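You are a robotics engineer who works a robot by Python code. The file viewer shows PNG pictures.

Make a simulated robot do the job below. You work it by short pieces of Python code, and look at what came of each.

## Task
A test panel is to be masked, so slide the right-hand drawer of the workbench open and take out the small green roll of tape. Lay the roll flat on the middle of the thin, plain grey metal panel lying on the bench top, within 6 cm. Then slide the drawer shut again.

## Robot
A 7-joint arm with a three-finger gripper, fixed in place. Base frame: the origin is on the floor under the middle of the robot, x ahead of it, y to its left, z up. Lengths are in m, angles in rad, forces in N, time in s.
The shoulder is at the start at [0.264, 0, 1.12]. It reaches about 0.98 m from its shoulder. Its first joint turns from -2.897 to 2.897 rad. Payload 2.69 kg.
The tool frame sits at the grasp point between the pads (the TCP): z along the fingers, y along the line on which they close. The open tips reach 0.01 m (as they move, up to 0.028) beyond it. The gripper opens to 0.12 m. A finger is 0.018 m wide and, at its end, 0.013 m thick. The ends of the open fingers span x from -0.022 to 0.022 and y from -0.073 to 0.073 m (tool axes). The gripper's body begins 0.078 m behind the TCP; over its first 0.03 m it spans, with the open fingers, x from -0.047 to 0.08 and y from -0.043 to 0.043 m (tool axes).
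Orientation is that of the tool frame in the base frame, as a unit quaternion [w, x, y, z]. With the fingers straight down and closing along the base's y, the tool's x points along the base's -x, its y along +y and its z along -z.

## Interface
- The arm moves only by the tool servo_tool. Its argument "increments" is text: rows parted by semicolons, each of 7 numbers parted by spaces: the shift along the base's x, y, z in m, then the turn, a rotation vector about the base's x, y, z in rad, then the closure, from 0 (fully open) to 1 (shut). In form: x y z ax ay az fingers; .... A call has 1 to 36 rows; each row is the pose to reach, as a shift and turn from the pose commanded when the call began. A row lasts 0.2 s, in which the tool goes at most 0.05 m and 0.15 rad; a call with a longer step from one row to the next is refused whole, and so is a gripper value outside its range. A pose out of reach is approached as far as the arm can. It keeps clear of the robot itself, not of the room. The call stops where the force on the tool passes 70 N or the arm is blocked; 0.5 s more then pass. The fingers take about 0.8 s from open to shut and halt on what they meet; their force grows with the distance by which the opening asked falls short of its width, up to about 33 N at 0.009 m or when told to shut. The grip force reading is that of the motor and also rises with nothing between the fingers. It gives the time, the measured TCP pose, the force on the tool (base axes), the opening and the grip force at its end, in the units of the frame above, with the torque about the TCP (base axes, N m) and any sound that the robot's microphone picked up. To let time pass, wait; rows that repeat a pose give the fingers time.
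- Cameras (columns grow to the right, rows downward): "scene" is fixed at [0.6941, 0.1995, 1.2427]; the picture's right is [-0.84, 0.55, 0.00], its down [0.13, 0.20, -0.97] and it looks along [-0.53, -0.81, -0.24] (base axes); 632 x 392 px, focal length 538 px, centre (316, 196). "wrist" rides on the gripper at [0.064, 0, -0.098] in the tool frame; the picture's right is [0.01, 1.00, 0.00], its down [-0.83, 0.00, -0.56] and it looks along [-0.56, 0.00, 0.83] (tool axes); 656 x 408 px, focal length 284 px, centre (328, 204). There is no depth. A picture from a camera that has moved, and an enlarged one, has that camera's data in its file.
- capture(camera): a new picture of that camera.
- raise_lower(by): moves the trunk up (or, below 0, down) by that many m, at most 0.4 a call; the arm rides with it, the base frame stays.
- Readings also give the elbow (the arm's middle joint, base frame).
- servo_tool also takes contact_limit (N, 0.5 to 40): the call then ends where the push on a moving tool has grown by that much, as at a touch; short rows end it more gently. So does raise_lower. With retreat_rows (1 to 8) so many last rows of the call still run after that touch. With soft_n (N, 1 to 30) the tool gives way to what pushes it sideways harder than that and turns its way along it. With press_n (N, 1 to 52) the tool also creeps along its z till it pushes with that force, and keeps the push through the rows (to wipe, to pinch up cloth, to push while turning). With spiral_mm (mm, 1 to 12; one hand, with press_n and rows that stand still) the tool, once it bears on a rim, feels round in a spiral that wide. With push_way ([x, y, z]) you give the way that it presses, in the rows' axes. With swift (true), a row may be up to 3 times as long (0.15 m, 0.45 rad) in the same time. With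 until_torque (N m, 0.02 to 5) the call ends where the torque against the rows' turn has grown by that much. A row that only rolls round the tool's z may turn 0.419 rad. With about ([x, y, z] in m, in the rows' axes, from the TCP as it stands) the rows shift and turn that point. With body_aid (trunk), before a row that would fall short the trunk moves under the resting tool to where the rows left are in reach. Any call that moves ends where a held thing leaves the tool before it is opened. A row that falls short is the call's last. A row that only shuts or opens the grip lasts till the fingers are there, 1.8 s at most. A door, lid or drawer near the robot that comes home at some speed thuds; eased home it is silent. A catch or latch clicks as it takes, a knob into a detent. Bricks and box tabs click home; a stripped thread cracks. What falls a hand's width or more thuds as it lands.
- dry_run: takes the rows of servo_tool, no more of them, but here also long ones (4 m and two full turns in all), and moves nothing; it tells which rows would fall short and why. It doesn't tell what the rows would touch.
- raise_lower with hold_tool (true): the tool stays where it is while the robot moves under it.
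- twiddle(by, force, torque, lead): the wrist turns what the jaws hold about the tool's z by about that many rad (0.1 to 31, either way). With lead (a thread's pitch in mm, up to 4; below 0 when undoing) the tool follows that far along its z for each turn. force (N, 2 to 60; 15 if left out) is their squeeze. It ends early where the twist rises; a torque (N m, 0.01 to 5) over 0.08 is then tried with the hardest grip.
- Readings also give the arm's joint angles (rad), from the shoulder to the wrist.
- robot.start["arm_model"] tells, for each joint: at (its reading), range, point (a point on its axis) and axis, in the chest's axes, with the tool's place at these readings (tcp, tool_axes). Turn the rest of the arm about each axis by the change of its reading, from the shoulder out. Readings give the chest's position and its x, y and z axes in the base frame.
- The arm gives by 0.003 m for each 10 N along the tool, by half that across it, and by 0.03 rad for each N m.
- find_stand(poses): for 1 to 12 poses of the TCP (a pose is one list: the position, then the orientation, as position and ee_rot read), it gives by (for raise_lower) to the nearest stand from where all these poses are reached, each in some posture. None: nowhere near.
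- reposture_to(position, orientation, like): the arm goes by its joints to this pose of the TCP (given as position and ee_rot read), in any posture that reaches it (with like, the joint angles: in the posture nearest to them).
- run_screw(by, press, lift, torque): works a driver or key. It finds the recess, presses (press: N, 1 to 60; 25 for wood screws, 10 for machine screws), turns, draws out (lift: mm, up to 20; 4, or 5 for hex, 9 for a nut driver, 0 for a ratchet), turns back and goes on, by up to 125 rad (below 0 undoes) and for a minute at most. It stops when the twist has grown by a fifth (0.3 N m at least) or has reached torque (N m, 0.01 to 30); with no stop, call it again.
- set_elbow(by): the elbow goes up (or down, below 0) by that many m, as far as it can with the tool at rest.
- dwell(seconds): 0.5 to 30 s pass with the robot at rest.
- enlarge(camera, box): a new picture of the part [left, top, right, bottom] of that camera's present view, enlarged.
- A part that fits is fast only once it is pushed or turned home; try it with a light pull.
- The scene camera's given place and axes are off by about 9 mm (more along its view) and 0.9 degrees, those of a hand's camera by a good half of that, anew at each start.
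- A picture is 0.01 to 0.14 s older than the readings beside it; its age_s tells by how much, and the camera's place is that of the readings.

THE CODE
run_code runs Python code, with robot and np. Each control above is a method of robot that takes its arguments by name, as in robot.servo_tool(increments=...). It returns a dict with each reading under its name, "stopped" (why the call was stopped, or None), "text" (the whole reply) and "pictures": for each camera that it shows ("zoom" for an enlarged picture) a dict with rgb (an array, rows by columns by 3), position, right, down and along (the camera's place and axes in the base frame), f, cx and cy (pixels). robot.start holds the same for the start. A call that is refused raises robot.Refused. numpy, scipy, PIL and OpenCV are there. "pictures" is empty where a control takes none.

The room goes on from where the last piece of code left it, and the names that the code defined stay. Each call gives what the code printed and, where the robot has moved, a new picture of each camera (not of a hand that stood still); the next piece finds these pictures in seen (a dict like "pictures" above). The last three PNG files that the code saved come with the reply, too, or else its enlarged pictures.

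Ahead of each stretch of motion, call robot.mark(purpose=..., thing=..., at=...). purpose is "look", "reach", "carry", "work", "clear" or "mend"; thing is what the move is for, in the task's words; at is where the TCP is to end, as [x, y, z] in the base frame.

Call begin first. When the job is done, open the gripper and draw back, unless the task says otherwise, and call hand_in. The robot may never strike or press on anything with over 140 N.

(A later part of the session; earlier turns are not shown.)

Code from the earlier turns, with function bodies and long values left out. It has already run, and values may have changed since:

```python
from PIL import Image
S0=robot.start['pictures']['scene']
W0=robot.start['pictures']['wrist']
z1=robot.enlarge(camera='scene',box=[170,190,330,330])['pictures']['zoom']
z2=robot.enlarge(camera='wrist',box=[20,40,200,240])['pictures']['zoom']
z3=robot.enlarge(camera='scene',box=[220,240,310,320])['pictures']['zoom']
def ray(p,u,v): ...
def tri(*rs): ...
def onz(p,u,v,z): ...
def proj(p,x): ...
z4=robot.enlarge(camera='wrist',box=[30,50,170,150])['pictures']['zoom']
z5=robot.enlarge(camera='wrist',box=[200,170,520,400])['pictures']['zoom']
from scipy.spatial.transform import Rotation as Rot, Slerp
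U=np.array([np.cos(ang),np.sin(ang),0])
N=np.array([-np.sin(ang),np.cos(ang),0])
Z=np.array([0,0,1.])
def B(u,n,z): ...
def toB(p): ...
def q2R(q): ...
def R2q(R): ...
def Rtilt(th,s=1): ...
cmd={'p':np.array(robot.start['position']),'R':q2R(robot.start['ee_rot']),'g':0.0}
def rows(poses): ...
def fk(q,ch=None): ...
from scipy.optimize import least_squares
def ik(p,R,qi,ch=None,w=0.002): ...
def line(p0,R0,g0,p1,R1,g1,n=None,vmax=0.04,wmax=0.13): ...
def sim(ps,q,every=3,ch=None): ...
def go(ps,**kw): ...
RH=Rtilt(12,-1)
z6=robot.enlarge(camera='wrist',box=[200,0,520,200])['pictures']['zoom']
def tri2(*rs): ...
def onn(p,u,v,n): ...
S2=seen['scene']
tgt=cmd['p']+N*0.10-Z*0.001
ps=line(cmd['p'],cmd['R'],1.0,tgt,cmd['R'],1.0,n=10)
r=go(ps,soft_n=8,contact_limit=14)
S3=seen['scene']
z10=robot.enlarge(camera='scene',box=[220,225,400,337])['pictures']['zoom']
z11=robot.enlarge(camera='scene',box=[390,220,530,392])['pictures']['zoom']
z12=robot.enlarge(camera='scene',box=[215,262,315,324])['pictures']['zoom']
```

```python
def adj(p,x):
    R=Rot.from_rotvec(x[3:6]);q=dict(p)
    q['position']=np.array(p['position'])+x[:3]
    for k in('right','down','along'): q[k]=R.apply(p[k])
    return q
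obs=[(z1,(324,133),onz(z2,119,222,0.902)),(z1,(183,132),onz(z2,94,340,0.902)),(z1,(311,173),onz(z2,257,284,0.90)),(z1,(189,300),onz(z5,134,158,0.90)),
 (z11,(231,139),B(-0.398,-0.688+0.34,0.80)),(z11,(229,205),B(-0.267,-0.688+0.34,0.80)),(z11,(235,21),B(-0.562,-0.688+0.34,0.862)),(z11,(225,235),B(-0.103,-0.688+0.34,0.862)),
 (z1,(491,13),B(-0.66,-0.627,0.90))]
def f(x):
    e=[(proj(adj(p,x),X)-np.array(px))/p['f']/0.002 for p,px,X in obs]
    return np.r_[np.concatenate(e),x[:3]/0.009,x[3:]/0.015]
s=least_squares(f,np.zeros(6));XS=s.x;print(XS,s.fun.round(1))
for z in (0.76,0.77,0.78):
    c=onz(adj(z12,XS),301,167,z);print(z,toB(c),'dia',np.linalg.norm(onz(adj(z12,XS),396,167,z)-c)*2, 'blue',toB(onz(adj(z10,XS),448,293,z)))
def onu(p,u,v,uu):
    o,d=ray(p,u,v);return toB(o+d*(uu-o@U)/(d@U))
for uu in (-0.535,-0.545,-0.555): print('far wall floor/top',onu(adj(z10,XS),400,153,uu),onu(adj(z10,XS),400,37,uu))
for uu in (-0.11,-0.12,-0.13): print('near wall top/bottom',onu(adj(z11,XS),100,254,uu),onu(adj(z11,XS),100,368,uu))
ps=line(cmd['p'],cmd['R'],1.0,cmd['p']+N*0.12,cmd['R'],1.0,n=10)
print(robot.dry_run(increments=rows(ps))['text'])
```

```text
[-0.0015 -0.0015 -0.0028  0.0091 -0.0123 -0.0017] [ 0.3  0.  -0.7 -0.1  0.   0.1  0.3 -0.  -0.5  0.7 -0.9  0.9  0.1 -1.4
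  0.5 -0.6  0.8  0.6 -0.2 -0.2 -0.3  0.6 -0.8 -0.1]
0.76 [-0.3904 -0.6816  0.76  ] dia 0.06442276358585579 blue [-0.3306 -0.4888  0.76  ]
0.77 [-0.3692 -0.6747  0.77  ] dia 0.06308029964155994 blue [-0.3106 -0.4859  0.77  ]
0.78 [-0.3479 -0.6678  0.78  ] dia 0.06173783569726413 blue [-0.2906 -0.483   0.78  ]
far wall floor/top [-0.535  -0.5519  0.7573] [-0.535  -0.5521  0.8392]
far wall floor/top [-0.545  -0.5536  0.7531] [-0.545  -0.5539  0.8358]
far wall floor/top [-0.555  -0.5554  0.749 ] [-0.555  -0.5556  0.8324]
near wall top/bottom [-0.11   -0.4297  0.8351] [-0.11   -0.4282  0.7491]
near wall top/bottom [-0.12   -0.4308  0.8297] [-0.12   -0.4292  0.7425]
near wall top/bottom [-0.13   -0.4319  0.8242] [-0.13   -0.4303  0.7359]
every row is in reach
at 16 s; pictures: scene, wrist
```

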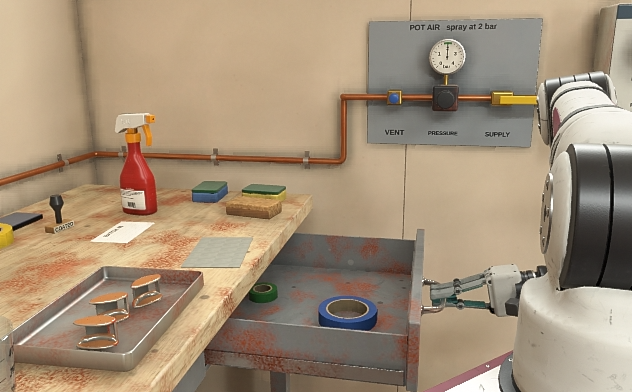

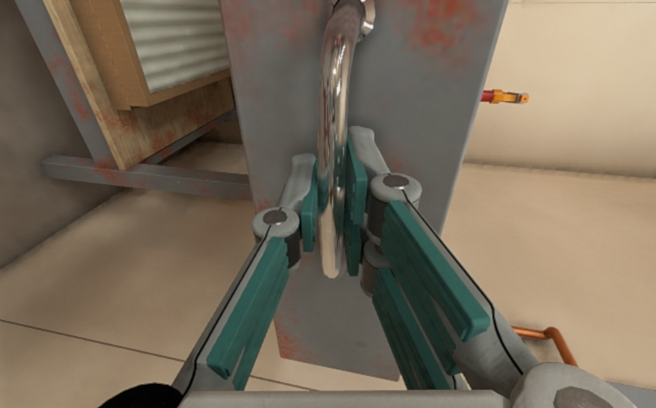

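```python
tgt=cmd['p']+N*0.115
ps=line(cmd['p'],cmd['R'],1.0,tgt,cmd['R'],1.0,n=11)
robot.mark(purpose='work',thing='right-hand drawer',at=[float(v) for v in tgt])
r=go(ps,soft_n=8,contact_limit=12)
```

```text
t: 19.7
position: [-0.0769, -0.3915, 0.7992]
ee_rot: [0.584, 0.715, 0.296, 0.244]
wrist_force: [2.1, -2.6, -0.6]
ft_torque: [0.04, -0.04, 0.03]
grip_width: 0.0108
gripper_force: 33.0
joint angles: [2.569, 1.393, -0.218, 1.398, 1.34, 1.665, -1.276]
elbow: [-0.0705, -0.2068, 1.1505]
joints allow a turn about the tool's z of: [4.189, -1.745]
trunk travel left (down, up): [-0.417, 0.169]
chest position: [0.2634, -0.0009, 1.1198]
chest axes: [[1.0, -0.0002, 0.0], [0.0002, 1.0, 0.0007], [0.0, -0.0007, 1.0]]
stopped in row 8: the force on the tool changed by as much as was asked; the commanded pose now lies on the row's line, as far along as the tool got
B [-0.3312 -0.2225  0.7992] F_B [-0.3536 -3.3234 -0.6   ] stopped stopped in row 8: the force on the tool changed by as much as was asked; the commanded pose now lies on the row's line, as far along as the tool got
at 20 s; pictures: scene, wrist
```

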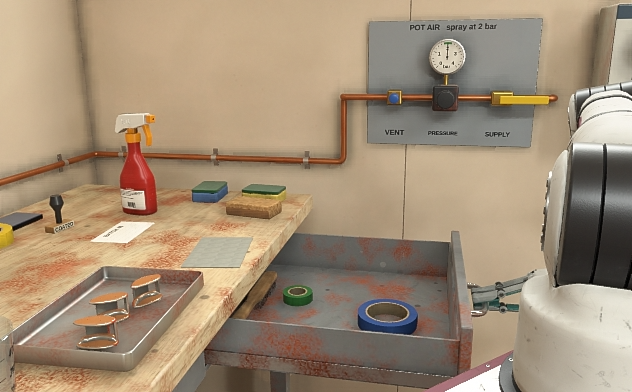

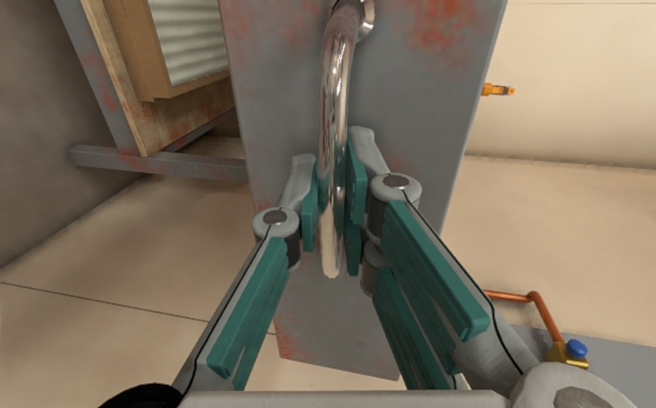

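```python
S4=seen['scene'];r4=r
HOPEN=np.array(r['position']);ROPEN=q2R(r['ee_rot'])
z13=robot.enlarge(camera='scene',box=[230,255,350,330])['pictures']['zoom']
print({k:v for k,v in z13.items() if k in('f','cx','cy')})
print(toB(onz(adj(S4,XS),298,291.5,0.772)))
from scipy.interpolate import CubicSpline, PchipInterpolator
def Rdown(ph,yaw=0):
    ph=np.radians(ph);z=-Z*np.cos(ph)-N*np.sin(ph);x=N*np.cos(ph)-Z*np.sin(ph)
    return Rot.from_rotvec(Z*np.radians(yaw))*Rot.from_matrix(np.c_[x,np.cross(z,x),z])
def path(wps,vmax=0.04,wmax=0.125,n=None):
    # wps: (pos,R,g); smooth path through them, eased at both ends
    P=np.array([w[0] for w in wps]);R0=wps[0][1];RV=np.array([(w[1]*R0.inv()).as_rotvec() for w in wps]);G=np.array([w[2] for w in wps])
    d=np.maximum(np.linalg.norm(np.diff(P,axis=0),axis=1)/vmax,np.linalg.norm(np.diff(RV,axis=0),axis=1)/wmax)
    t=np.r_[0,np.cumsum(d)];F=PchipInterpolator(t,np.c_[[toB(p) for p in P],RV,G])
    tt=np.linspace(0,t[-1],600);Y=F(tt)
    dd=np.maximum(np.linalg.norm(np.diff(Y[:,:3],axis=0),axis=1)/vmax,np.linalg.norm(np.diff(Y[:,3:6],axis=0),axis=1)/wmax);c=np.r_[0,np.cumsum(dd)]
    if n is None: n=int(np.ceil(c[-1]))+2
    w=np.minimum(1,np.minimum(np.arange(1,n+1),np.arange(n,0,-1))/3.0);s=np.cumsum(w)/w.sum()
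    Y=F(np.interp(s*c[-1],c,tt))
    return [(B(*y[:3]),Rot.from_rotvec(y[3:6])*R0,float(np.clip(y[6],0,1))) for y in Y]
def grid(xr,yr,zr,k=6): return np.array(np.meshgrid(np.linspace(*xr,k),np.linspace(*yr,k),np.linspace(*zr,k))).reshape(3,-1).T
def handpts(g):
    h=0.06*(1-g)
    a=np.linspace(0,2*np.pi,16)
    return np.vstack([grid((-.022,.022),(h,h+.013),(-.03,.027)),grid((-.009,.009),(-h-.013,-h),(-.03,.027)),grid((-.024,.024),(h,h+.024),(-.06,-.015)),grid((-.012,.012),(-h-.024,-h),(-.06,-.015)),
      grid((-.047,.047),(-.045,.045),(-.16,-.078)),grid((.045,.088),(-.02,.02),(-.13,-.075)),np.array([[.062*np.cos(t),.062*np.sin(t),z] for t in a for z in(-.17,-.23,-.3)])])
def boxes(tr):
    return dict(bench=((-.66,-1.3,.864),(1,-.627,.90)),front=((-.563,-.708+tr,.738),(-.103,-.688+tr,.862)),handle=((-.40,-.688+tr,.794),(-.265,-.638+tr,.806)),
      sideL=((-.13,-1.2,.74),(-.112,-.70+tr,.836)),sideR=((-.555,-1.2,.74),(-.538,-.70+tr,.836)),blue=((-.36,-.885+tr,.75),(-.24,-.765+tr,.78)),tray=((-.10,-.86,.9),(.17,-.65,.96)))
def clear(ps,tr):
    out={}
    for i,(p,R,g) in enumerate(ps):
        X=R.apply(handpts(g))+p;X=np.c_[X@U,X@N,X[:,2]]
        for k,(lo,hi) in boxes(tr).items():
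            d=np.linalg.norm(np.maximum(0,np.maximum(np.array(lo)-X,X-np.array(hi))),axis=1).min()
            out.setdefault(k,[]).append(round(float(d),3))
    for k,v in out.items():
        if min(v)<0.06: print(k,v)
RG=Rdown(20)
def mix(Ra,Rb,t): return Rot.from_rotvec((Rb*Ra.inv()).as_rotvec()*t)*Ra
b=toB(cmd['p']);Rc=cmd['R']
preG=B(-0.365,-0.591,0.782)-RG.apply([0,0,0.11])
wps=[(cmd['p'],Rc,0.68),(B(b[0],b[1]+0.042,b[2]+0.009),Rc,0.66),(B(b[0],b[1]+0.045,0.87),mix(Rc,RG,0.12),0.62),(B(-0.34,-0.27,0.96),mix(Rc,RG,0.40),0.5),(B(-0.355,-0.44,0.96),mix(Rc,RG,0.78),0.33),(preG,RG,0.22)]
ps=[(cmd['p'],Rc,0.68)]+path(wps)
print(len(ps));clear(ps,0.4155)
print(robot.dry_run(increments=rows(ps))['text'])
q=sim(ps,np.array(r['joint angles']))
```

```text
{'f': 2814.6, 'cx': 451.9, 'cy': -308.4}
[-0.3642 -0.5972  0.772 ]
20
bench [0.374, 0.386, 0.41, 0.413, 0.411, 0.402, 0.383, 0.357, 0.331, 0.305, 0.278, 0.25, 0.221, 0.192, 0.163, 0.132, 0.097, 0.068, 0.052, 0.044]
front [0.017, 0.03, 0.054, 0.059, 0.064, 0.069, 0.057, 0.049, 0.048, 0.048, 0.051, 0.067, 0.086, 0.109, 0.117, 0.128, 0.137, 0.148, 0.159, 0.165]
handle [0.007, 0.007, 0.015, 0.023, 0.035, 0.052, 0.071, 0.091, 0.103, 0.105, 0.111, 0.124, 0.142, 0.165, 0.176, 0.188, 0.193, 0.199, 0.206, 0.21]
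every row is in reach
0 tcpB [-0.331 -0.222  0.799] q [ 2.57  1.4  -0.22  1.4   1.34  1.66 -1.28] e0.0000 elbow [-0.07 -0.21  1.15] wrist [-0.24 -0.23  0.85]
3 tcpB [-0.331 -0.178  0.838] q [ 2.6   1.32 -0.27  1.38  1.26  1.72 -1.3 ] e0.0000 elbow [-0.08 -0.19  1.18] wrist [-0.28 -0.21  0.89]
6 tcpB [-0.334 -0.205  0.923] q [ 2.48  1.08 -0.32  1.49  1.13  1.66 -1.45] e0.0000 elbow [-0.03 -0.21  1.27] wrist [-0.27 -0.26  1.02]
9 tcpB [-0.341 -0.286  0.96 ] q [ 2.29  0.92 -0.33  1.55  1.06  1.49 -1.55] e0.0000 elbow [ 0.03 -0.24  1.33] wrist [-0.21 -0.35  1.1 ]
12 tcpB [-0.349 -0.371  0.96 ] q [ 2.08  0.85 -0.33  1.55  1.    1.27 -1.63] e0.0000 elbow [ 0.1  -0.27  1.35] wrist [-0.12 -0.44  1.14]
15 tcpB [-0.357 -0.465  0.954] q [ 1.86  0.83 -0.34  1.5   0.91  1.06 -1.64] e0.0000 elbow [ 0.16 -0.3   1.36] wrist [-0.02 -0.52  1.16]
18 tcpB [-0.364 -0.544  0.894] q [ 1.69  0.96 -0.34  1.39  0.86  0.85 -1.66] e0.0000 elbow [ 0.21 -0.34  1.32] wrist [ 0.07 -0.59  1.11]
19 tcpB [-0.365 -0.553  0.885] q [ 1.67  0.98 -0.35  1.38  0.85  0.83 -1.66] e0.0000 elbow [ 0.22 -0.34  1.31] wrist [ 0.08 -0.59  1.11]
at 20 s; pictures: scene, wrist, 049_zoom.png
```

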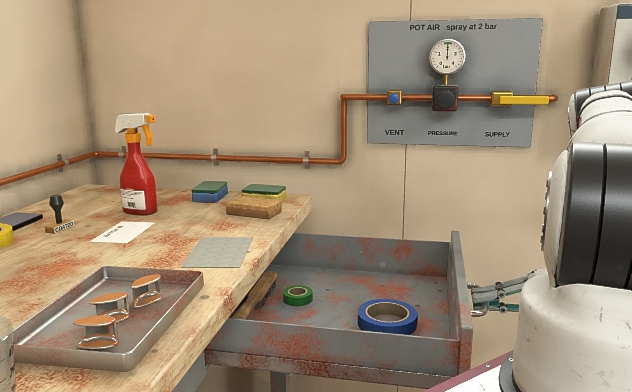

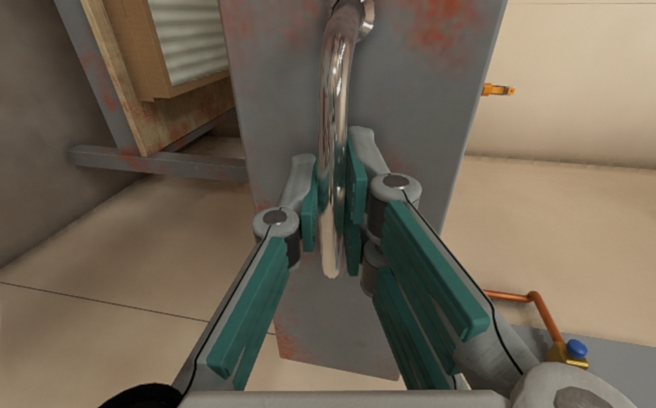

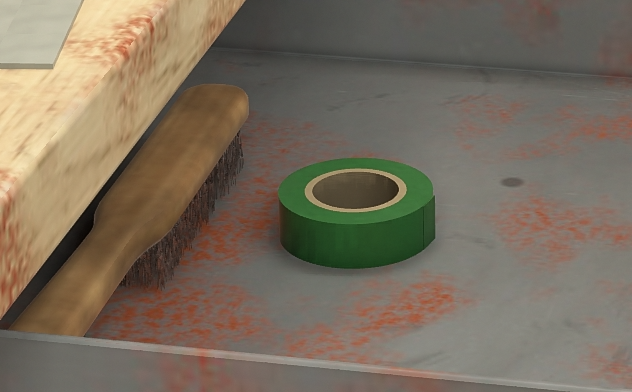

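```python
back=B(b[0],b[1]+0.042,b[2]+0.008)
robot.mark(purpose='clear',thing='handle of the right-hand drawer',at=[float(v) for v in back])
ps=[(cmd['p'],Rc,0.68)]+line(cmd['p'],Rc,0.68,back,Rc,0.68,n=3)
r=go(ps)
if not r['stopped']:
    wps=[(back,Rc,0.68)]+wps[2:]
    ps=path(wps)
    robot.mark(purpose='reach',thing='small green roll of tape',at=[float(v) for v in B(-0.365,-0.591,0.782)])
    r=go(ps)
```

```text
t: 22.1
position: [-0.1078, -0.3624, 0.8074]
ee_rot: [0.584, 0.716, 0.295, 0.245]
wrist_force: [0.3, -0.1, -0.1]
ft_torque: [0.0, 0.0, -0.01]
grip_width: 0.0384
gripper_force: 0.1
joint angles: [2.628, 1.398, -0.246, 1.34, 1.297, 1.723, -1.25]
elbow: [-0.0822, -0.1842, 1.1516]
joints allow a turn about the tool's z of: [4.189, -1.745]
trunk travel left (down, up): [-0.417, 0.169]
chest position: [0.2632, -0.0007, 1.118]
chest axes: [[1.0, 0.0, 0.0], [0.0, 1.0, 0.0004], [0.0, -0.0004, 1.0]]
B [-0.3325 -0.18    0.8074] F_B [ 0.1414 -0.2828 -0.1   ] stopped None
t: 26.0
position: [0.1341, -0.6503, 0.886]
ee_rot: [0.161, 0.377, 0.91, -0.068]
wrist_force: [0.6, 0.2, -0.3]
ft_torque: [0.0, -0.01, 0.01]
grip_width: 0.0933
gripper_force: 0.0
joint angles: [1.679, 0.97, -0.333, 1.384, 0.848, 0.819, -1.663]
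elbow: [0.2115, -0.3425, 1.3106]
joints allow a turn about the tool's z of: [4.712, -2.443]
trunk travel left (down, up): [-0.417, 0.169]
chest position: [0.2641, -0.0016, 1.119]
chest axes: [[1.0, 0.0001, -0.0004], [-0.0001, 1.0, 0.0011], [0.0004, -0.0011, 1.0]]
B [-0.365  -0.5547  0.886 ] F_B [ 0.5657 -0.2828 -0.3   ] stopped None
at 26 s; pictures: scene, wrist
```

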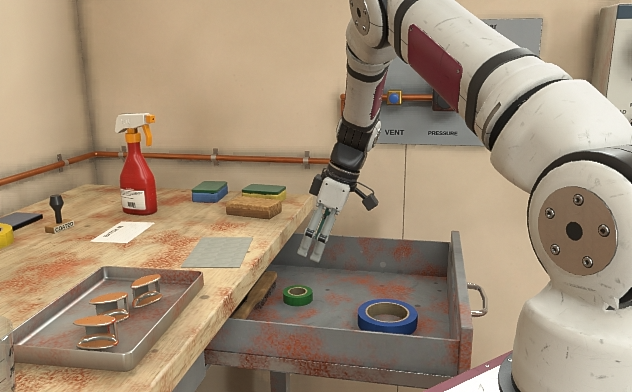

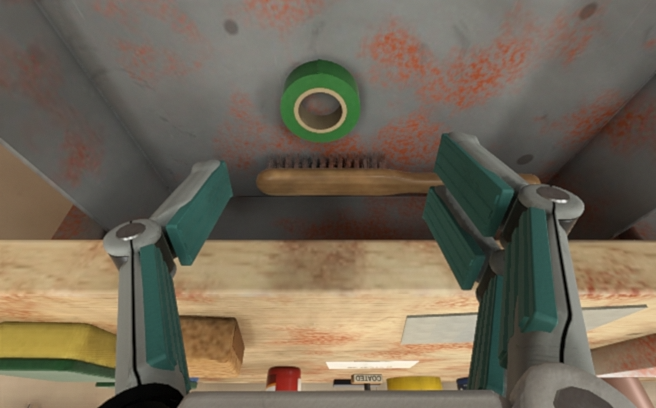

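```python
S5=seen['scene'];W5=seen['wrist'];r5=r
z14=robot.enlarge(camera='wrist',box=[240,50,400,150])['pictures']['zoom']
z15=robot.enlarge(camera='scene',box=[260,120,420,280])['pictures']['zoom']
z16=robot.enlarge(camera='scene',box=[270,205,370,270])['pictures']['zoom']
x,e=tri(ray(W5,320.5,110),ray(adj(z13,XS),356,190));print('roll top',toB(x),e)
x,e=tri(ray(W5,231,27),ray(adj(z13,XS),512,182));print('floor spot',toB(x),e)
print('bench lower edge',toB(onz(W5,328,240,0.8646)),'upper',toB(onz(W5,328,291,0.90)))
print('bench lower edge',tri2(ray(z4,300,252),ray(z6,422,130),ray(W5,328,240)),tri2(ray(z4,150,240),ray(z6,566,130),ray(W5,328,291)))
print('panel',[toB(onz(W5,*px,0.902)) for px in [(407,316),(401,343),(646,306)]])
print('panel scene',[toB(onz(adj(z1,XS),*px,0.902)) for px in [(324,133),(183,132),(122,215),(287,216)]])
```

```text
roll top [-0.3703 -0.5979  0.7682] [0.002, 0.002]
floor spot [-0.4294 -0.546   0.7504] [0.0018, 0.0018]
bench lower edge [-0.3637 -0.6275  0.8646] upper [-0.3635 -0.6246  0.9   ]
bench lower edge [-0.6283  0.8644] [-0.6252  0.9002]
panel [array([-0.3072, -0.6699,  0.902 ]), array([-0.2904, -0.7692,  0.902 ]), array([-0.1619, -0.6429,  0.902 ])]
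panel scene [array([-0.3116, -0.6724,  0.902 ]), array([-0.2952, -0.7692,  0.902 ]), array([-0.1453, -0.7433,  0.902 ]), array([-0.1626, -0.6462,  0.902 ])]
at 26 s; pictures: 055_zoom.png, 056_zoom.png, 057_zoom.png
```

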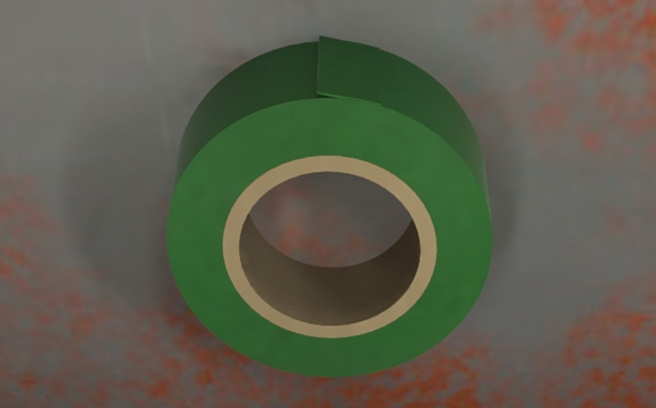

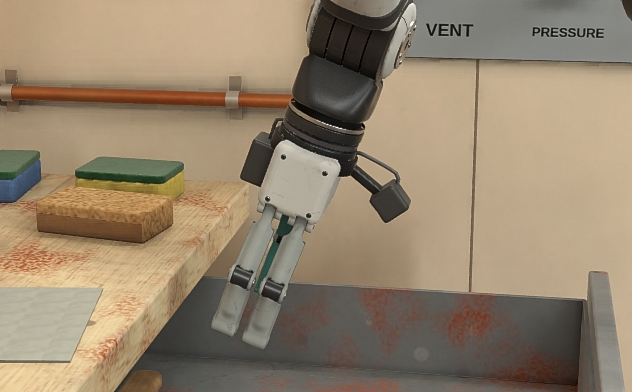

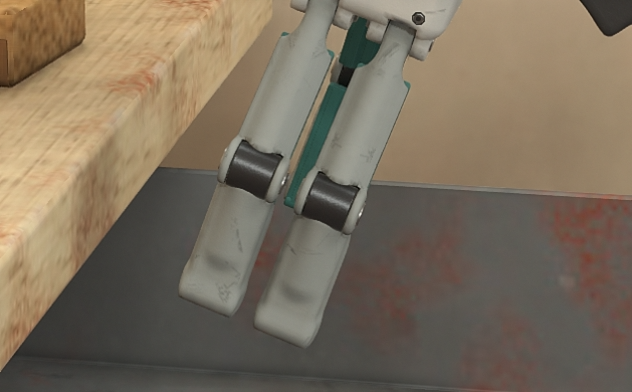

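```python
def totool(rr,X): return q2R(rr['ee_rot']).inv().apply(np.array(X)-np.array(rr['position']))
for px in [(241,178),(259,132)]:
    print('box',totool(r5,B(*onu(adj(z15,XS),*px,-0.35))))
for px in [(179,294),(235,318),(254,324),(308,349)]:
    print('tips',totool(r5,B(*onu(adj(z16,XS),*px,-0.365+0.053))))
# thumb pad tip corners from the wrist camera
def tool_ray(u,v):
    o,d=ray(W5,u,v);return totool(r5,o),q2R(r5['ee_rot']).inv().apply(d)
for w,pxs in [(0.120,[(186,173),(196,207)]),(0.0933,[(226,162),(232,194)]),(0.0486,[(278,154),(281,185)])]:
    for px,xx in zip(pxs,(0.009,-0.009)):
        o,d=tool_ray(*px);print(w,'by y',o+d*(-w/2-o[1])/d[1],'by x',o+d*(xx-o[0])/d[0])
for z in (0.768,0.770,0.772):
    a=toB(onz(z14,167,237,z));c=toB(onz(z14,493,237,z));t=toB(onz(z14,315,98,z));bt=toB(onz(z14,330,377,z))
    print(z,'dia',c[0]-a[0],t[1]-bt[1],'centre',(a[0]+c[0])/2,(t[1]+bt[1])/2,'bottom z',onn(z14,315,41,t[1])[2])
c=onu(adj(z13,XS),356,190,-0.3703);print(c,'dia',onu(adj(z13,XS),434,194,-0.3703)-onu(adj(z13,XS),279,190,-0.3703))
```

```text
box [-0.0474  0.0148 -0.0899]
box [-0.0465  0.0147 -0.1301]
tips [-0.0242  0.0531  0.0207]
tips [-0.0048  0.0531  0.0208]
tips [0.0015 0.0531 0.0202]
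tips [0.0203 0.0531 0.0209]
0.12 by y [ 0.0071 -0.06    0.0101] by x [ 0.009  -0.058   0.0065]
0.12 by y [-0.0104 -0.06    0.0097] by x [-0.009  -0.0589  0.0077]
0.0933 by y [ 0.0064 -0.0466  0.0225] by x [ 0.009  -0.0446  0.0172]
0.0933 by y [-0.0105 -0.0466  0.0215] by x [-0.009  -0.0457  0.019 ]
0.0486 by y [ 0.005  -0.0243  0.0352] by x [ 0.009  -0.0226  0.0262]
0.0486 by y [-0.013  -0.0243  0.0349] by x [-0.009 -0.023  0.028]
0.768 dia 0.06162269654006802 0.062091198977669126 centre -0.3700949203635955 -0.597499402848125 bottom z 0.7490666174943523
0.77 dia 0.06096922149722528 0.06143275572233864 centre -0.3700289843003399 -0.5960417598893959 bottom z 0.7512673956757483
0.772 dia 0.06031574645438259 0.06077431246700804 centre -0.36996304823708437 -0.5945841169306667 bottom z 0.7534681738571443
[-0.3703 -0.5995  0.7694] dia [0.     0.0632 0.0039]
at 26 s; pictures: none, as the robot has not moved
```

```python
RG=Rdown(15)
G=B(-0.369,-0.5905,0.7835)
ps=line(cmd['p'],cmd['R'],cmd['g'],G,RG,0.29,n=8)
clear(ps,0.4155)
print(robot.dry_run(increments=rows(ps))['text'])
robot.mark(purpose='reach',thing='small green roll of tape',at=[float(v) for v in G])
r=go(ps)
if not r['stopped'] and np.linalg.norm(r['wrist_force'])<4 and abs(r['position'][2]-0.783)<0.002:
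    r=go([(G,RG,0.60)])
```

```text
bench [0.042, 0.04, 0.04, 0.038, 0.027, 0.019, 0.014, 0.011]
blue [0.1, 0.096, 0.092, 0.092, 0.084, 0.069, 0.06, 0.056]
every row is in reach
t: 28.5
position: [0.1578, -0.6782, 0.7865]
ee_rot: [0.121, 0.382, 0.915, -0.05]
wrist_force: [0.3, -0.5, -0.6]
ft_torque: [-0.03, 0.0, 0.0]
grip_width: 0.0865
gripper_force: 0.0
joint angles: [1.611, 1.216, -0.374, 1.169, 0.834, 0.799, -1.532]
elbow: [0.2363, -0.3787, 1.2231]
joints allow a turn about the tool's z of: [4.712, -2.443]
trunk travel left (down, up): [-0.417, 0.169]
chest position: [0.2641, -0.0017, 1.119]
chest axes: [[1.0, 0.0, -0.0004], [0.0, 1.0, 0.0012], [0.0004, -0.0012, 1.0]]
B [-0.368  -0.5911  0.7865] F_B [-0.1414 -0.5657 -0.6   ] stopped None
at 28 s; pictures: scene, wrist
```

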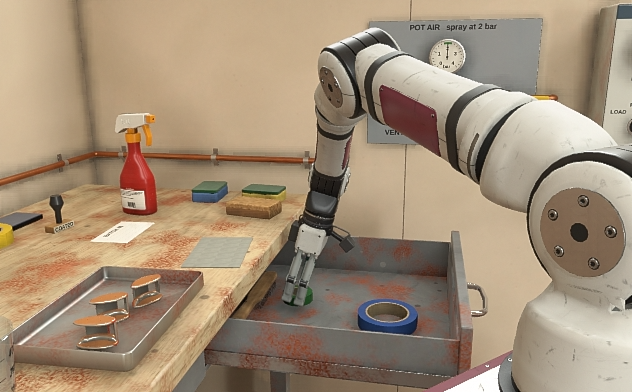

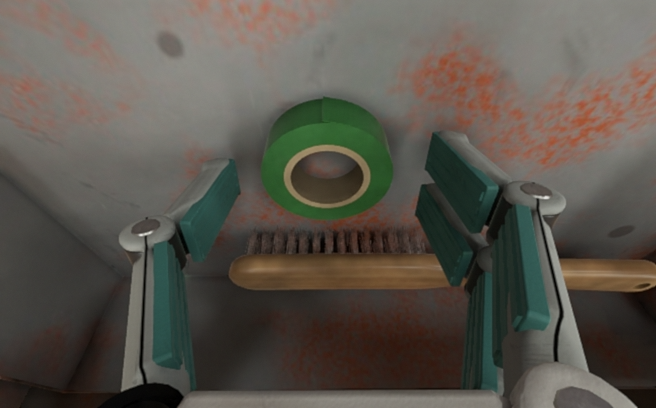

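```python
W6=seen['wrist'];r6=r
x,e=tri(ray(W5,231,27),ray(W6,170,44));print('floor spot',toB(x),e)
x,e=tri(ray(W5,525,160),ray(W6,622,232));print('floor spot2',toB(x),e)
x,e=tri(ray(z14,318,95),ray(W6,323,122));print('tab top',toB(x),e)
x,e=tri(ray(z14,320,37),ray(W6,324,97));print('tab bottom',toB(x),e)
for z in (0.767,0.769,0.771):
    a=toB(onz(W6,261,171,z));c=toB(onz(W6,393.5,171,z));t=toB(onz(W6,322,123,z));bt=toB(onz(W6,327,220.5,z))
    cc=B((a[0]+c[0])/2,(t[1]+bt[1])/2,z)
    print(z,'dia',c[0]-a[0],t[1]-bt[1],'centre',toB(cc),'tool',totool(r6,cc))
```

```text
floor spot [-0.4316 -0.547   0.7422] [0.0005, 0.0005]
floor spot2 [-0.163  -0.6665  0.7487] [0.0008, 0.0008]
tab top [-0.3711 -0.5663  0.7669] [0.0006, 0.0006]
tab bottom [-0.3704 -0.5531  0.7727] [0.0007, 0.0007]
0.767 dia 0.06097561849111244 0.0623181136306562 centre [-0.3688 -0.5976  0.767 ] tool [-0.0012 -0.0009  0.0205]
0.769 dia 0.059726118112196136 0.061041103105437755 centre [-0.3688 -0.5957  0.769 ] tool [ 0.0001 -0.0009  0.0181]
0.771 dia 0.058476617733279945 0.05976409258021942 centre [-0.3688 -0.5938  0.771 ] tool [ 0.0015 -0.0009  0.0156]
at 28 s; pictures: none, as the robot has not moved
```

```python
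cmd['p']=np.array(r['position'])
G=B(-0.3688,-0.593,0.7807)
robot.mark(purpose='reach',thing='small green roll of tape',at=[float(v) for v in G])
r=go([(G,RG,0.34),(G,RG,0.58)])
z17=robot.enlarge(camera='scene',box=[250,260,350,322])['pictures']['zoom']
```

```text
t: 29.1
position: [0.1566, -0.6803, 0.7803]
ee_rot: [0.122, 0.381, 0.915, -0.049]
wrist_force: [0.3, 0.6, 2.6]
ft_torque: [-0.03, -0.01, 0.05]
grip_width: 0.0612
gripper_force: 31.5
joint angles: [1.613, 1.23, -0.372, 1.155, 0.834, 0.798, -1.531]
elbow: [0.2318, -0.3786, 1.2167]
joints allow a turn about the tool's z of: [4.712, -2.443]
trunk travel left (down, up): [-0.417, 0.169]
chest position: [0.2641, -0.0017, 1.119]
chest axes: [[1.0, 0.0, -0.0004], [0.0, 1.0, 0.0011], [0.0004, -0.0011, 1.0]]
B [-0.3703 -0.5918  0.7803] F_B [0.6364 0.2121 2.6   ] stopped None
at 29 s; pictures: scene, wrist, 062_zoom.png
```

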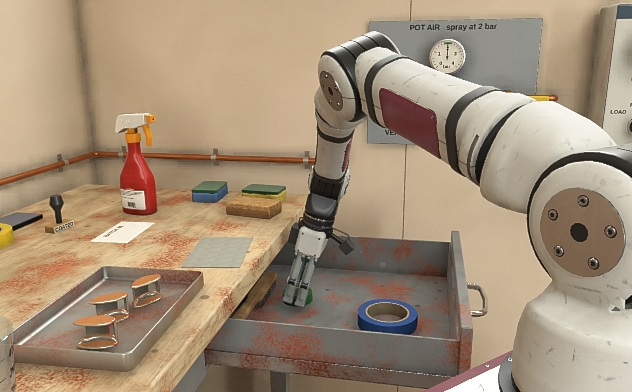

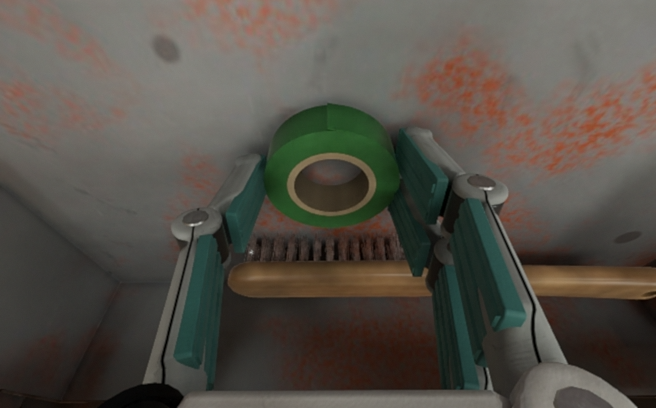

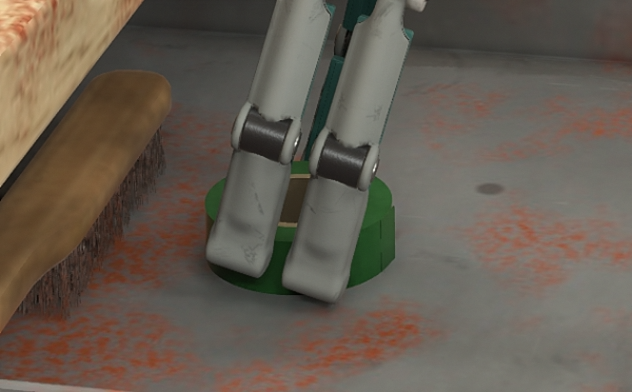

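```python
W7=seen['wrist'];r7=r
cmd['p']=np.array(r['position'])
PL=B(-0.227,-0.702,0.934)
g=0.58
wps=[(cmd['p'],RG,g),(B(-0.36,-0.563,0.87),RG,g),(B(-0.33,-0.567,0.955),RG,g),(B(-0.275,-0.64,0.985),RG,g),(B(-0.23,-0.698,0.97),RG,g),(PL+Z*0.012,RG,g)]
ps=path(wps,vmax=0.03)
print(len(ps));clear(ps,0.4155)
d=robot.dry_run(increments=rows(ps))['text'];print(d)
if d.startswith('every'):
    robot.mark(purpose='carry',thing='small green roll of tape',at=[float(v) for v in PL])
    r=go(ps)
    z18=robot.enlarge(camera='scene',box=[165,205,275,275])['pictures']['zoom']
```

```text
15
bench [0.014, 0.023, 0.04, 0.04, 0.036, 0.035, 0.043, 0.051, 0.055, 0.054, 0.053, 0.05, 0.041, 0.024, 0.014]
every row is in reach
t: 32.5
position: [0.3364, -0.658, 0.9428]
ee_rot: [0.12, 0.382, 0.915, -0.049]
wrist_force: [-0.1, 0.2, -0.9]
ft_torque: [0.02, 0.02, 0.02]
grip_width: 0.0612
gripper_force: 31.2
joint angles: [1.257, 0.88, -0.445, 1.4, 0.719, 0.84, -1.201]
elbow: [0.3491, -0.3111, 1.3458]
joints allow a turn about the tool's z of: [4.363, -2.967]
trunk travel left (down, up): [-0.417, 0.169]
chest position: [0.264, -0.0016, 1.1193]
chest axes: [[1.0, 0.0001, -0.0005], [-0.0001, 1.0, 0.0011], [0.0005, -0.0011, 1.0]]
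B [-0.2274 -0.7031  0.9428] F_B [ 0.0707  0.2121 -0.9   ] stopped None
at 33 s; pictures: scene, wrist, 066_zoom.png
```

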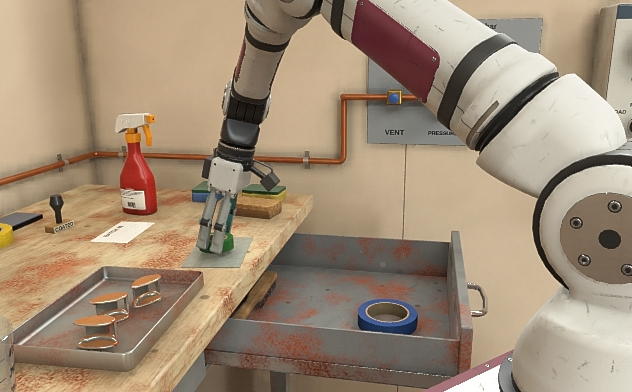

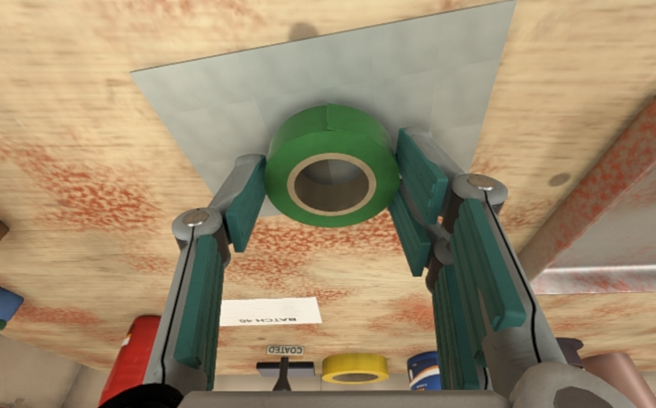

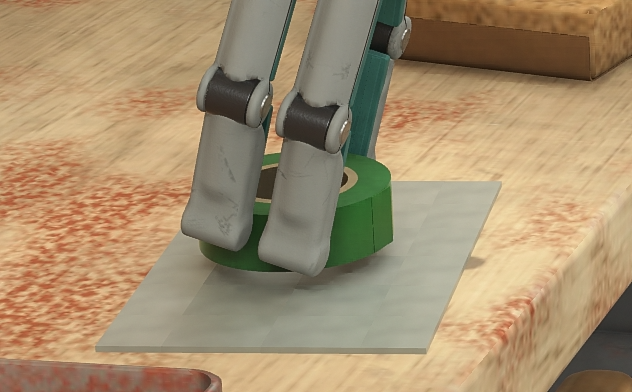

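```python
W8=seen['wrist']
a=onz(W8,131,73,0.902);c=onz(W8,516,0,0.902);e=(c-a)/np.linalg.norm(c-a)
print(toB(a),toB(c),'centre',toB((a+c)/2-np.cross(Z,e)*0.05))
cmd['p']=np.array(r['position'])
robot.mark(purpose='carry',thing='small green roll of tape',at=[float(v) for v in PL])
ps=[(cmd['p']-Z*d,RG,g) for d in (0.004,0.007,0.009,0.0105,0.012,0.0135)]
r=go(ps,contact_limit=3)
z18=robot.enlarge(camera='scene',box=[165,205,275,275])['pictures']['zoom']
```

```text
[-0.309  -0.6695  0.902 ] [-0.1601 -0.644   0.902 ] centre [-0.2261 -0.7061  0.902 ]
t: 34.1
position: [0.3379, -0.6562, 0.936]
ee_rot: [0.121, 0.382, 0.915, -0.05]
wrist_force: [-0.3, -0.5, 0.4]
ft_torque: [-0.01, -0.04, -0.01]
grip_width: 0.0612
gripper_force: 31.5
joint angles: [1.244, 0.89, -0.461, 1.407, 0.745, 0.834, -1.22]
elbow: [0.3533, -0.3145, 1.3397]
joints allow a turn about the tool's z of: [4.363, -2.967]
trunk travel left (down, up): [-0.417, 0.169]
chest position: [0.2642, -0.0016, 1.1192]
chest axes: [[1.0, 0.0, -0.0006], [0.0, 1.0, 0.0011], [0.0006, -0.0011, 1.0]]
stopped in row 6: the force on the tool changed by as much as was asked; the commanded pose now lies on the row's line, as far along as the tool got
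B [-0.2251 -0.7029  0.936 ] F_B [-0.5657 -0.1414  0.4   ] stopped stopped in row 6: the force on the tool changed by as much as was asked; the commanded pose now lies on the row's line, as far along as the tool got
at 34 s; pictures: scene, wrist, 069_zoom.png
```

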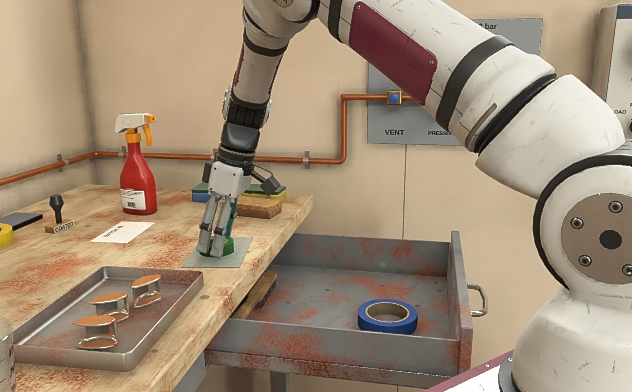

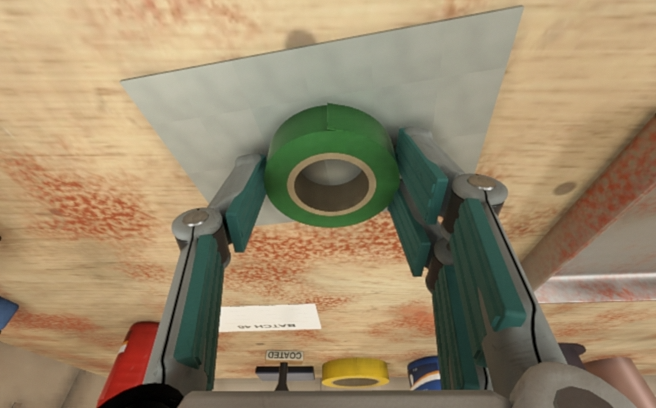

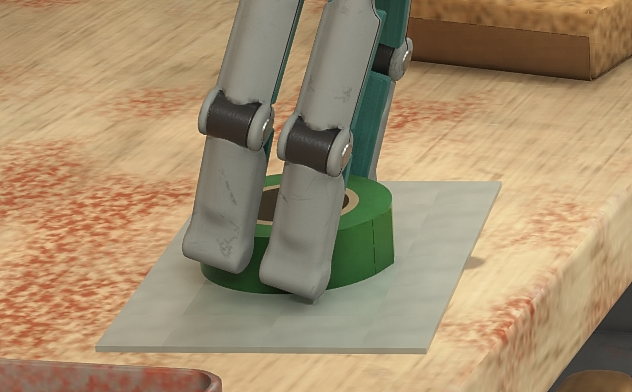

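```python
p=cmd['p'].copy();Rn=cmd['R']
up=p+Z*0.05+N*0.01
hb=toB(HOPEN)
backp=B(hb[0],hb[1]+0.042,0.8075)
wps=[(up,Rn,0.27),(B(-0.27,-0.52,1.0),mix(RH,Rn,0.80),0.36),(B(-0.32,-0.28,0.965),mix(RH,Rn,0.38),0.52),(B(hb[0],hb[1]+0.045,0.87),mix(RH,Rn,0.11),0.63),(backp,RH,0.68)]
ps2=path(wps)
ps1=[(p,Rn,0.27)]+line(p,Rn,0.27,up,Rn,0.27,n=3)
print(len(ps2));clear(ps2,0.4155)
d=robot.dry_run(increments=rows(ps1+ps2+[(HOPEN,RH,0.68),(HOPEN-N*0.2,RH,1),(HOPEN-N*0.42,RH,1)]))['text'];print(d)
if d.startswith('every'):
    robot.mark(purpose='clear',thing='small green roll of tape',at=[float(v) for v in up])
    r=go(ps1)
    if not r['stopped']:
        robot.mark(purpose='reach',thing='handle of the right-hand drawer',at=[float(v) for v in HOPEN])
        r=go(ps2)
```

```text
19
bench [0.057, 0.061, 0.064, 0.077, 0.101, 0.127, 0.154, 0.184, 0.215, 0.246, 0.277, 0.306, 0.335, 0.365, 0.392, 0.409, 0.413, 0.414, 0.415]
front [0.332, 0.31, 0.278, 0.247, 0.217, 0.19, 0.166, 0.148, 0.12, 0.092, 0.068, 0.055, 0.046, 0.048, 0.062, 0.067, 0.06, 0.059, 0.059]
handle [0.381, 0.361, 0.331, 0.301, 0.274, 0.249, 0.226, 0.206, 0.176, 0.149, 0.128, 0.112, 0.1, 0.081, 0.06, 0.043, 0.026, 0.021, 0.019]
every row is in reach
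t: 35.6
position: [0.3286, -0.6505, 0.9853]
ee_rot: [0.121, 0.382, 0.915, -0.048]
wrist_force: [0.6, -1.1, -0.7]
ft_torque: [-0.04, 0.01, -0.03]
grip_width: 0.0878
gripper_force: 0.1
joint angles: [1.239, 0.81, -0.49, 1.412, 0.698, 0.906, -1.189]
elbow: [0.3457, -0.2968, 1.3676]
joints allow a turn about the tool's z of: [4.363, -2.967]
trunk travel left (down, up): [-0.417, 0.169]
chest position: [0.2642, -0.0016, 1.1192]
chest axes: [[1.0, 0.0, -0.0006], [0.0, 1.0, 0.0011], [0.0006, -0.0011, 1.0]]
B [-0.2276 -0.6923  0.9853] F_B [-0.3536 -1.2021 -0.7   ] stopped None
t: 40.3
position: [-0.1075, -0.3631, 0.8083]
ee_rot: [0.581, 0.718, 0.3, 0.238]
wrist_force: [0.2, -0.1, -0.7]
ft_torque: [0.03, -0.03, 0.04]
grip_width: 0.0384
gripper_force: 0.1
joint angles: [2.583, 1.401, -0.309, 1.349, 1.347, 1.752, -1.272]
elbow: [-0.0772, -0.1992, 1.1509]
joints allow a turn about the tool's z of: [4.189, -1.745]
trunk travel left (down, up): [-0.417, 0.169]
chest position: [0.2638, 0.0, 1.1191]
chest axes: [[1.0, 0.0, 0.0], [0.0, 1.0, 0.0004], [0.0, -0.0004, 1.0]]
B [-0.3328 -0.1807  0.8083] F_B [ 0.0707 -0.2121 -0.7   ] stopped None
at 40 s; pictures: scene, wrist
```

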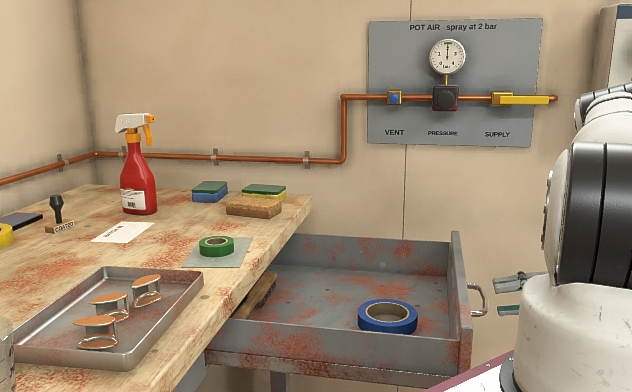

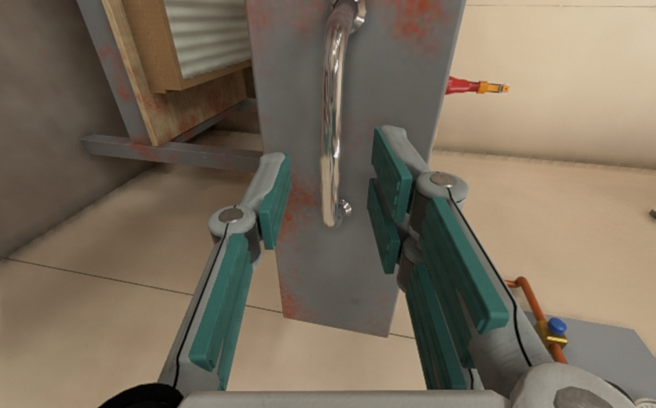

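```python
cmd['p']=np.array(r['position'])
robot.mark(purpose='reach',thing='handle of the right-hand drawer',at=[float(v) for v in HOPEN])
r=go(line(cmd['p'],RH,0.68,HOPEN,RH,0.70,n=4)+[(HOPEN,RH,1.0)])
if not r['stopped'] and 0.008<r['grip_width']<0.014:
    cmd['p']=np.array(r['position'])
    nb=toB(cmd['p'])[1]
    tgt=cmd['p']+N*(-0.618-nb)+Z*0.0015
    robot.mark(purpose='work',thing='right-hand drawer',at=[float(v) for v in B(-0.331,-0.638,0.799)])
    r=go(line(cmd['p'],RH,1.0,tgt,RH,1.0,n=24),soft_n=8)
```

```text
t: 42.2
position: [-0.0778, -0.39, 0.7994]
ee_rot: [0.581, 0.718, 0.298, 0.241]
wrist_force: [0.6, -2.5, 1.0]
ft_torque: [0.12, -0.19, -0.05]
grip_width: 0.0109
gripper_force: 32.6
joint angles: [2.531, 1.396, -0.276, 1.403, 1.382, 1.698, -1.288]
elbow: [-0.0657, -0.2155, 1.1492]
joints allow a turn about the tool's z of: [4.189, -1.745]
trunk travel left (down, up): [-0.417, 0.169]
chest position: [0.2638, -0.0002, 1.1191]
chest axes: [[1.0, 0.0, 0.0], [0.0, 1.0, 0.0006], [0.0, -0.0006, 1.0]]
B [-0.3308 -0.2208  0.7994] F_B [-1.3435 -2.192   1.    ] stopped None
t: 47.4
position: [0.2016, -0.6707, 0.7989]
ee_rot: [0.579, 0.72, 0.296, 0.241]
wrist_force: [-2.2, 2.9, -3.6]
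ft_torque: [0.21, -0.16, -0.08]
grip_width: 0.0109
gripper_force: 33.1
joint angles: [2.021, 1.37, 0.054, 1.4, 1.803, 1.201, -1.213]
elbow: [0.0924, -0.3553, 1.1613]
joints allow a turn about the tool's z of: [4.189, -2.269]
trunk travel left (down, up): [-0.417, 0.169]
chest position: [0.2631, -0.0014, 1.1203]
chest axes: [[1.0, 0.0, -0.0002], [0.0, 1.0, 0.0012], [0.0002, -0.0012, 1.0]]
B [-0.3317 -0.6168  0.7989] F_B [ 0.495   3.6062 -3.6   ] stopped None
at 47 s; pictures: scene, wrist
```

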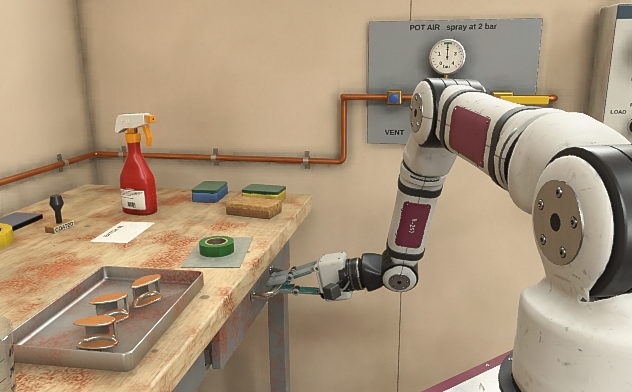

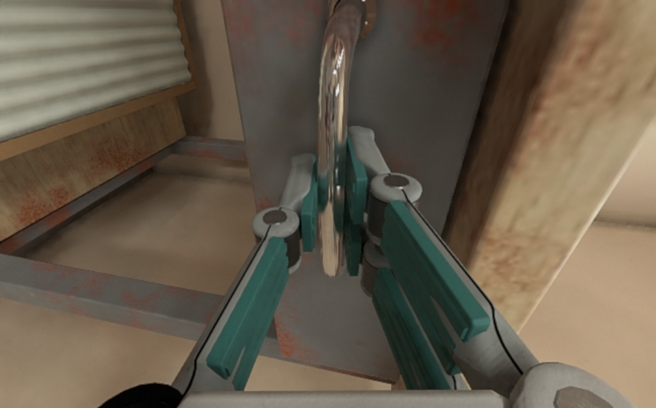

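```python
robot.mark(purpose='work',thing='right-hand drawer',at=[float(v) for v in B(-0.331,-0.638,0.799)])
r=go([(cmd['p']-N*d,cmd['R'],1.0) for d in (0.005,0.010,0.015,0.019,0.022,0.025,0.028,0.031)],contact_limit=10)
```

```text
t: 49.2
position: [0.2162, -0.6848, 0.8002]
ee_rot: [0.579, 0.72, 0.297, 0.241]
wrist_force: [-0.7, -0.9, -3.1]
ft_torque: [-0.06, -0.06, -0.03]
grip_width: 0.0109
gripper_force: 33.3
joint angles: [1.997, 1.379, 0.066, 1.37, 1.817, 1.175, -1.196]
elbow: [0.1017, -0.3567, 1.1581]
joints allow a turn about the tool's z of: [4.189, -2.269]
trunk travel left (down, up): [-0.418, 0.168]
chest position: [0.2631, -0.0017, 1.1202]
chest axes: [[1.0, 0.0, -0.0003], [0.0, 1.0, 0.0014], [0.0003, -0.0014, 1.0]]
heard: click
stopped in row 7: the force on the tool changed by as much as was asked; the commanded pose now lies on the row's line, as far along as the tool got
B [-0.3314 -0.6371  0.8002] F_B [-1.1314 -0.1414 -3.1   ] stopped stopped in row 7: the force on the tool changed by as much as was asked; the commanded pose now lies on the row's line, as far along as the tool got
at 49 s; pictures: scene, wrist
```

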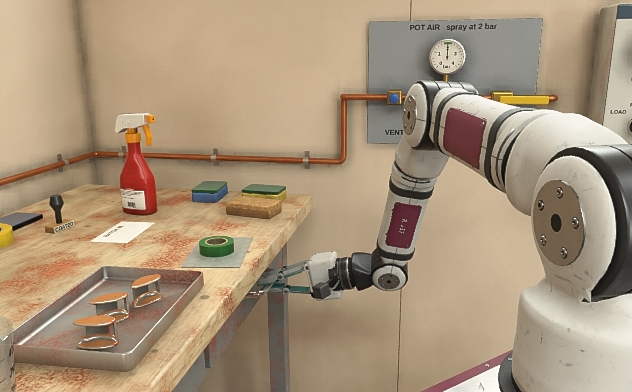

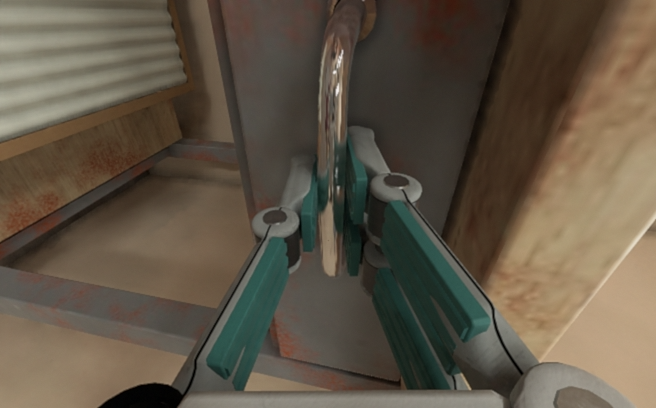

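```python
p=cmd['p'].copy();Rn=cmd['R']
end=p+N*0.18+Z*0.05
robot.mark(purpose='clear',thing='handle of the right-hand drawer',at=[float(v) for v in end])
ps=[(p,Rn,0.68)]+path([(p,Rn,0.68),(p+N*0.07+Z*0.014,Rn,0.66),(end,Rn,0.0)],vmax=0.03)
r=go(ps)
za=robot.enlarge(camera='scene',box=[170,190,330,330])['pictures']['zoom']
zb=robot.enlarge(camera='scene',box=[220,240,310,320])['pictures']['zoom']
Image.fromarray(np.vstack([np.hstack([z1['rgb'],za['rgb']]),np.hstack([z3['rgb'],zb['rgb']])])).save('cmp.png')
print('roll',toB(onz(adj(S0,XS),216.5,241.5,0.921)))
```

```text
t: 52.7
position: [0.0881, -0.5566, 0.8525]
ee_rot: [0.581, 0.718, 0.299, 0.239]
wrist_force: [-0.1, -0.1, -0.7]
ft_torque: [-0.03, 0.02, 0.06]
grip_width: 0.1199
gripper_force: 0.0
joint angles: [2.231, 1.208, -0.072, 1.637, 1.623, 1.401, -1.269]
elbow: [0.0307, -0.3006, 1.2246]
joints allow a turn about the tool's z of: [4.189, -1.745]
trunk travel left (down, up): [-0.418, 0.168]
chest position: [0.263, -0.001, 1.1203]
chest axes: [[1.0, 0.0, -0.0002], [0.0, 1.0, 0.0008], [0.0002, -0.0008, 1.0]]
B [-0.3313 -0.4559  0.8525] F_B [-0.1414 -0.     -0.7   ] stopped None
roll [-0.2254 -0.7112  0.921 ]
at 53 s; pictures: scene, wrist, cmp.png
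```

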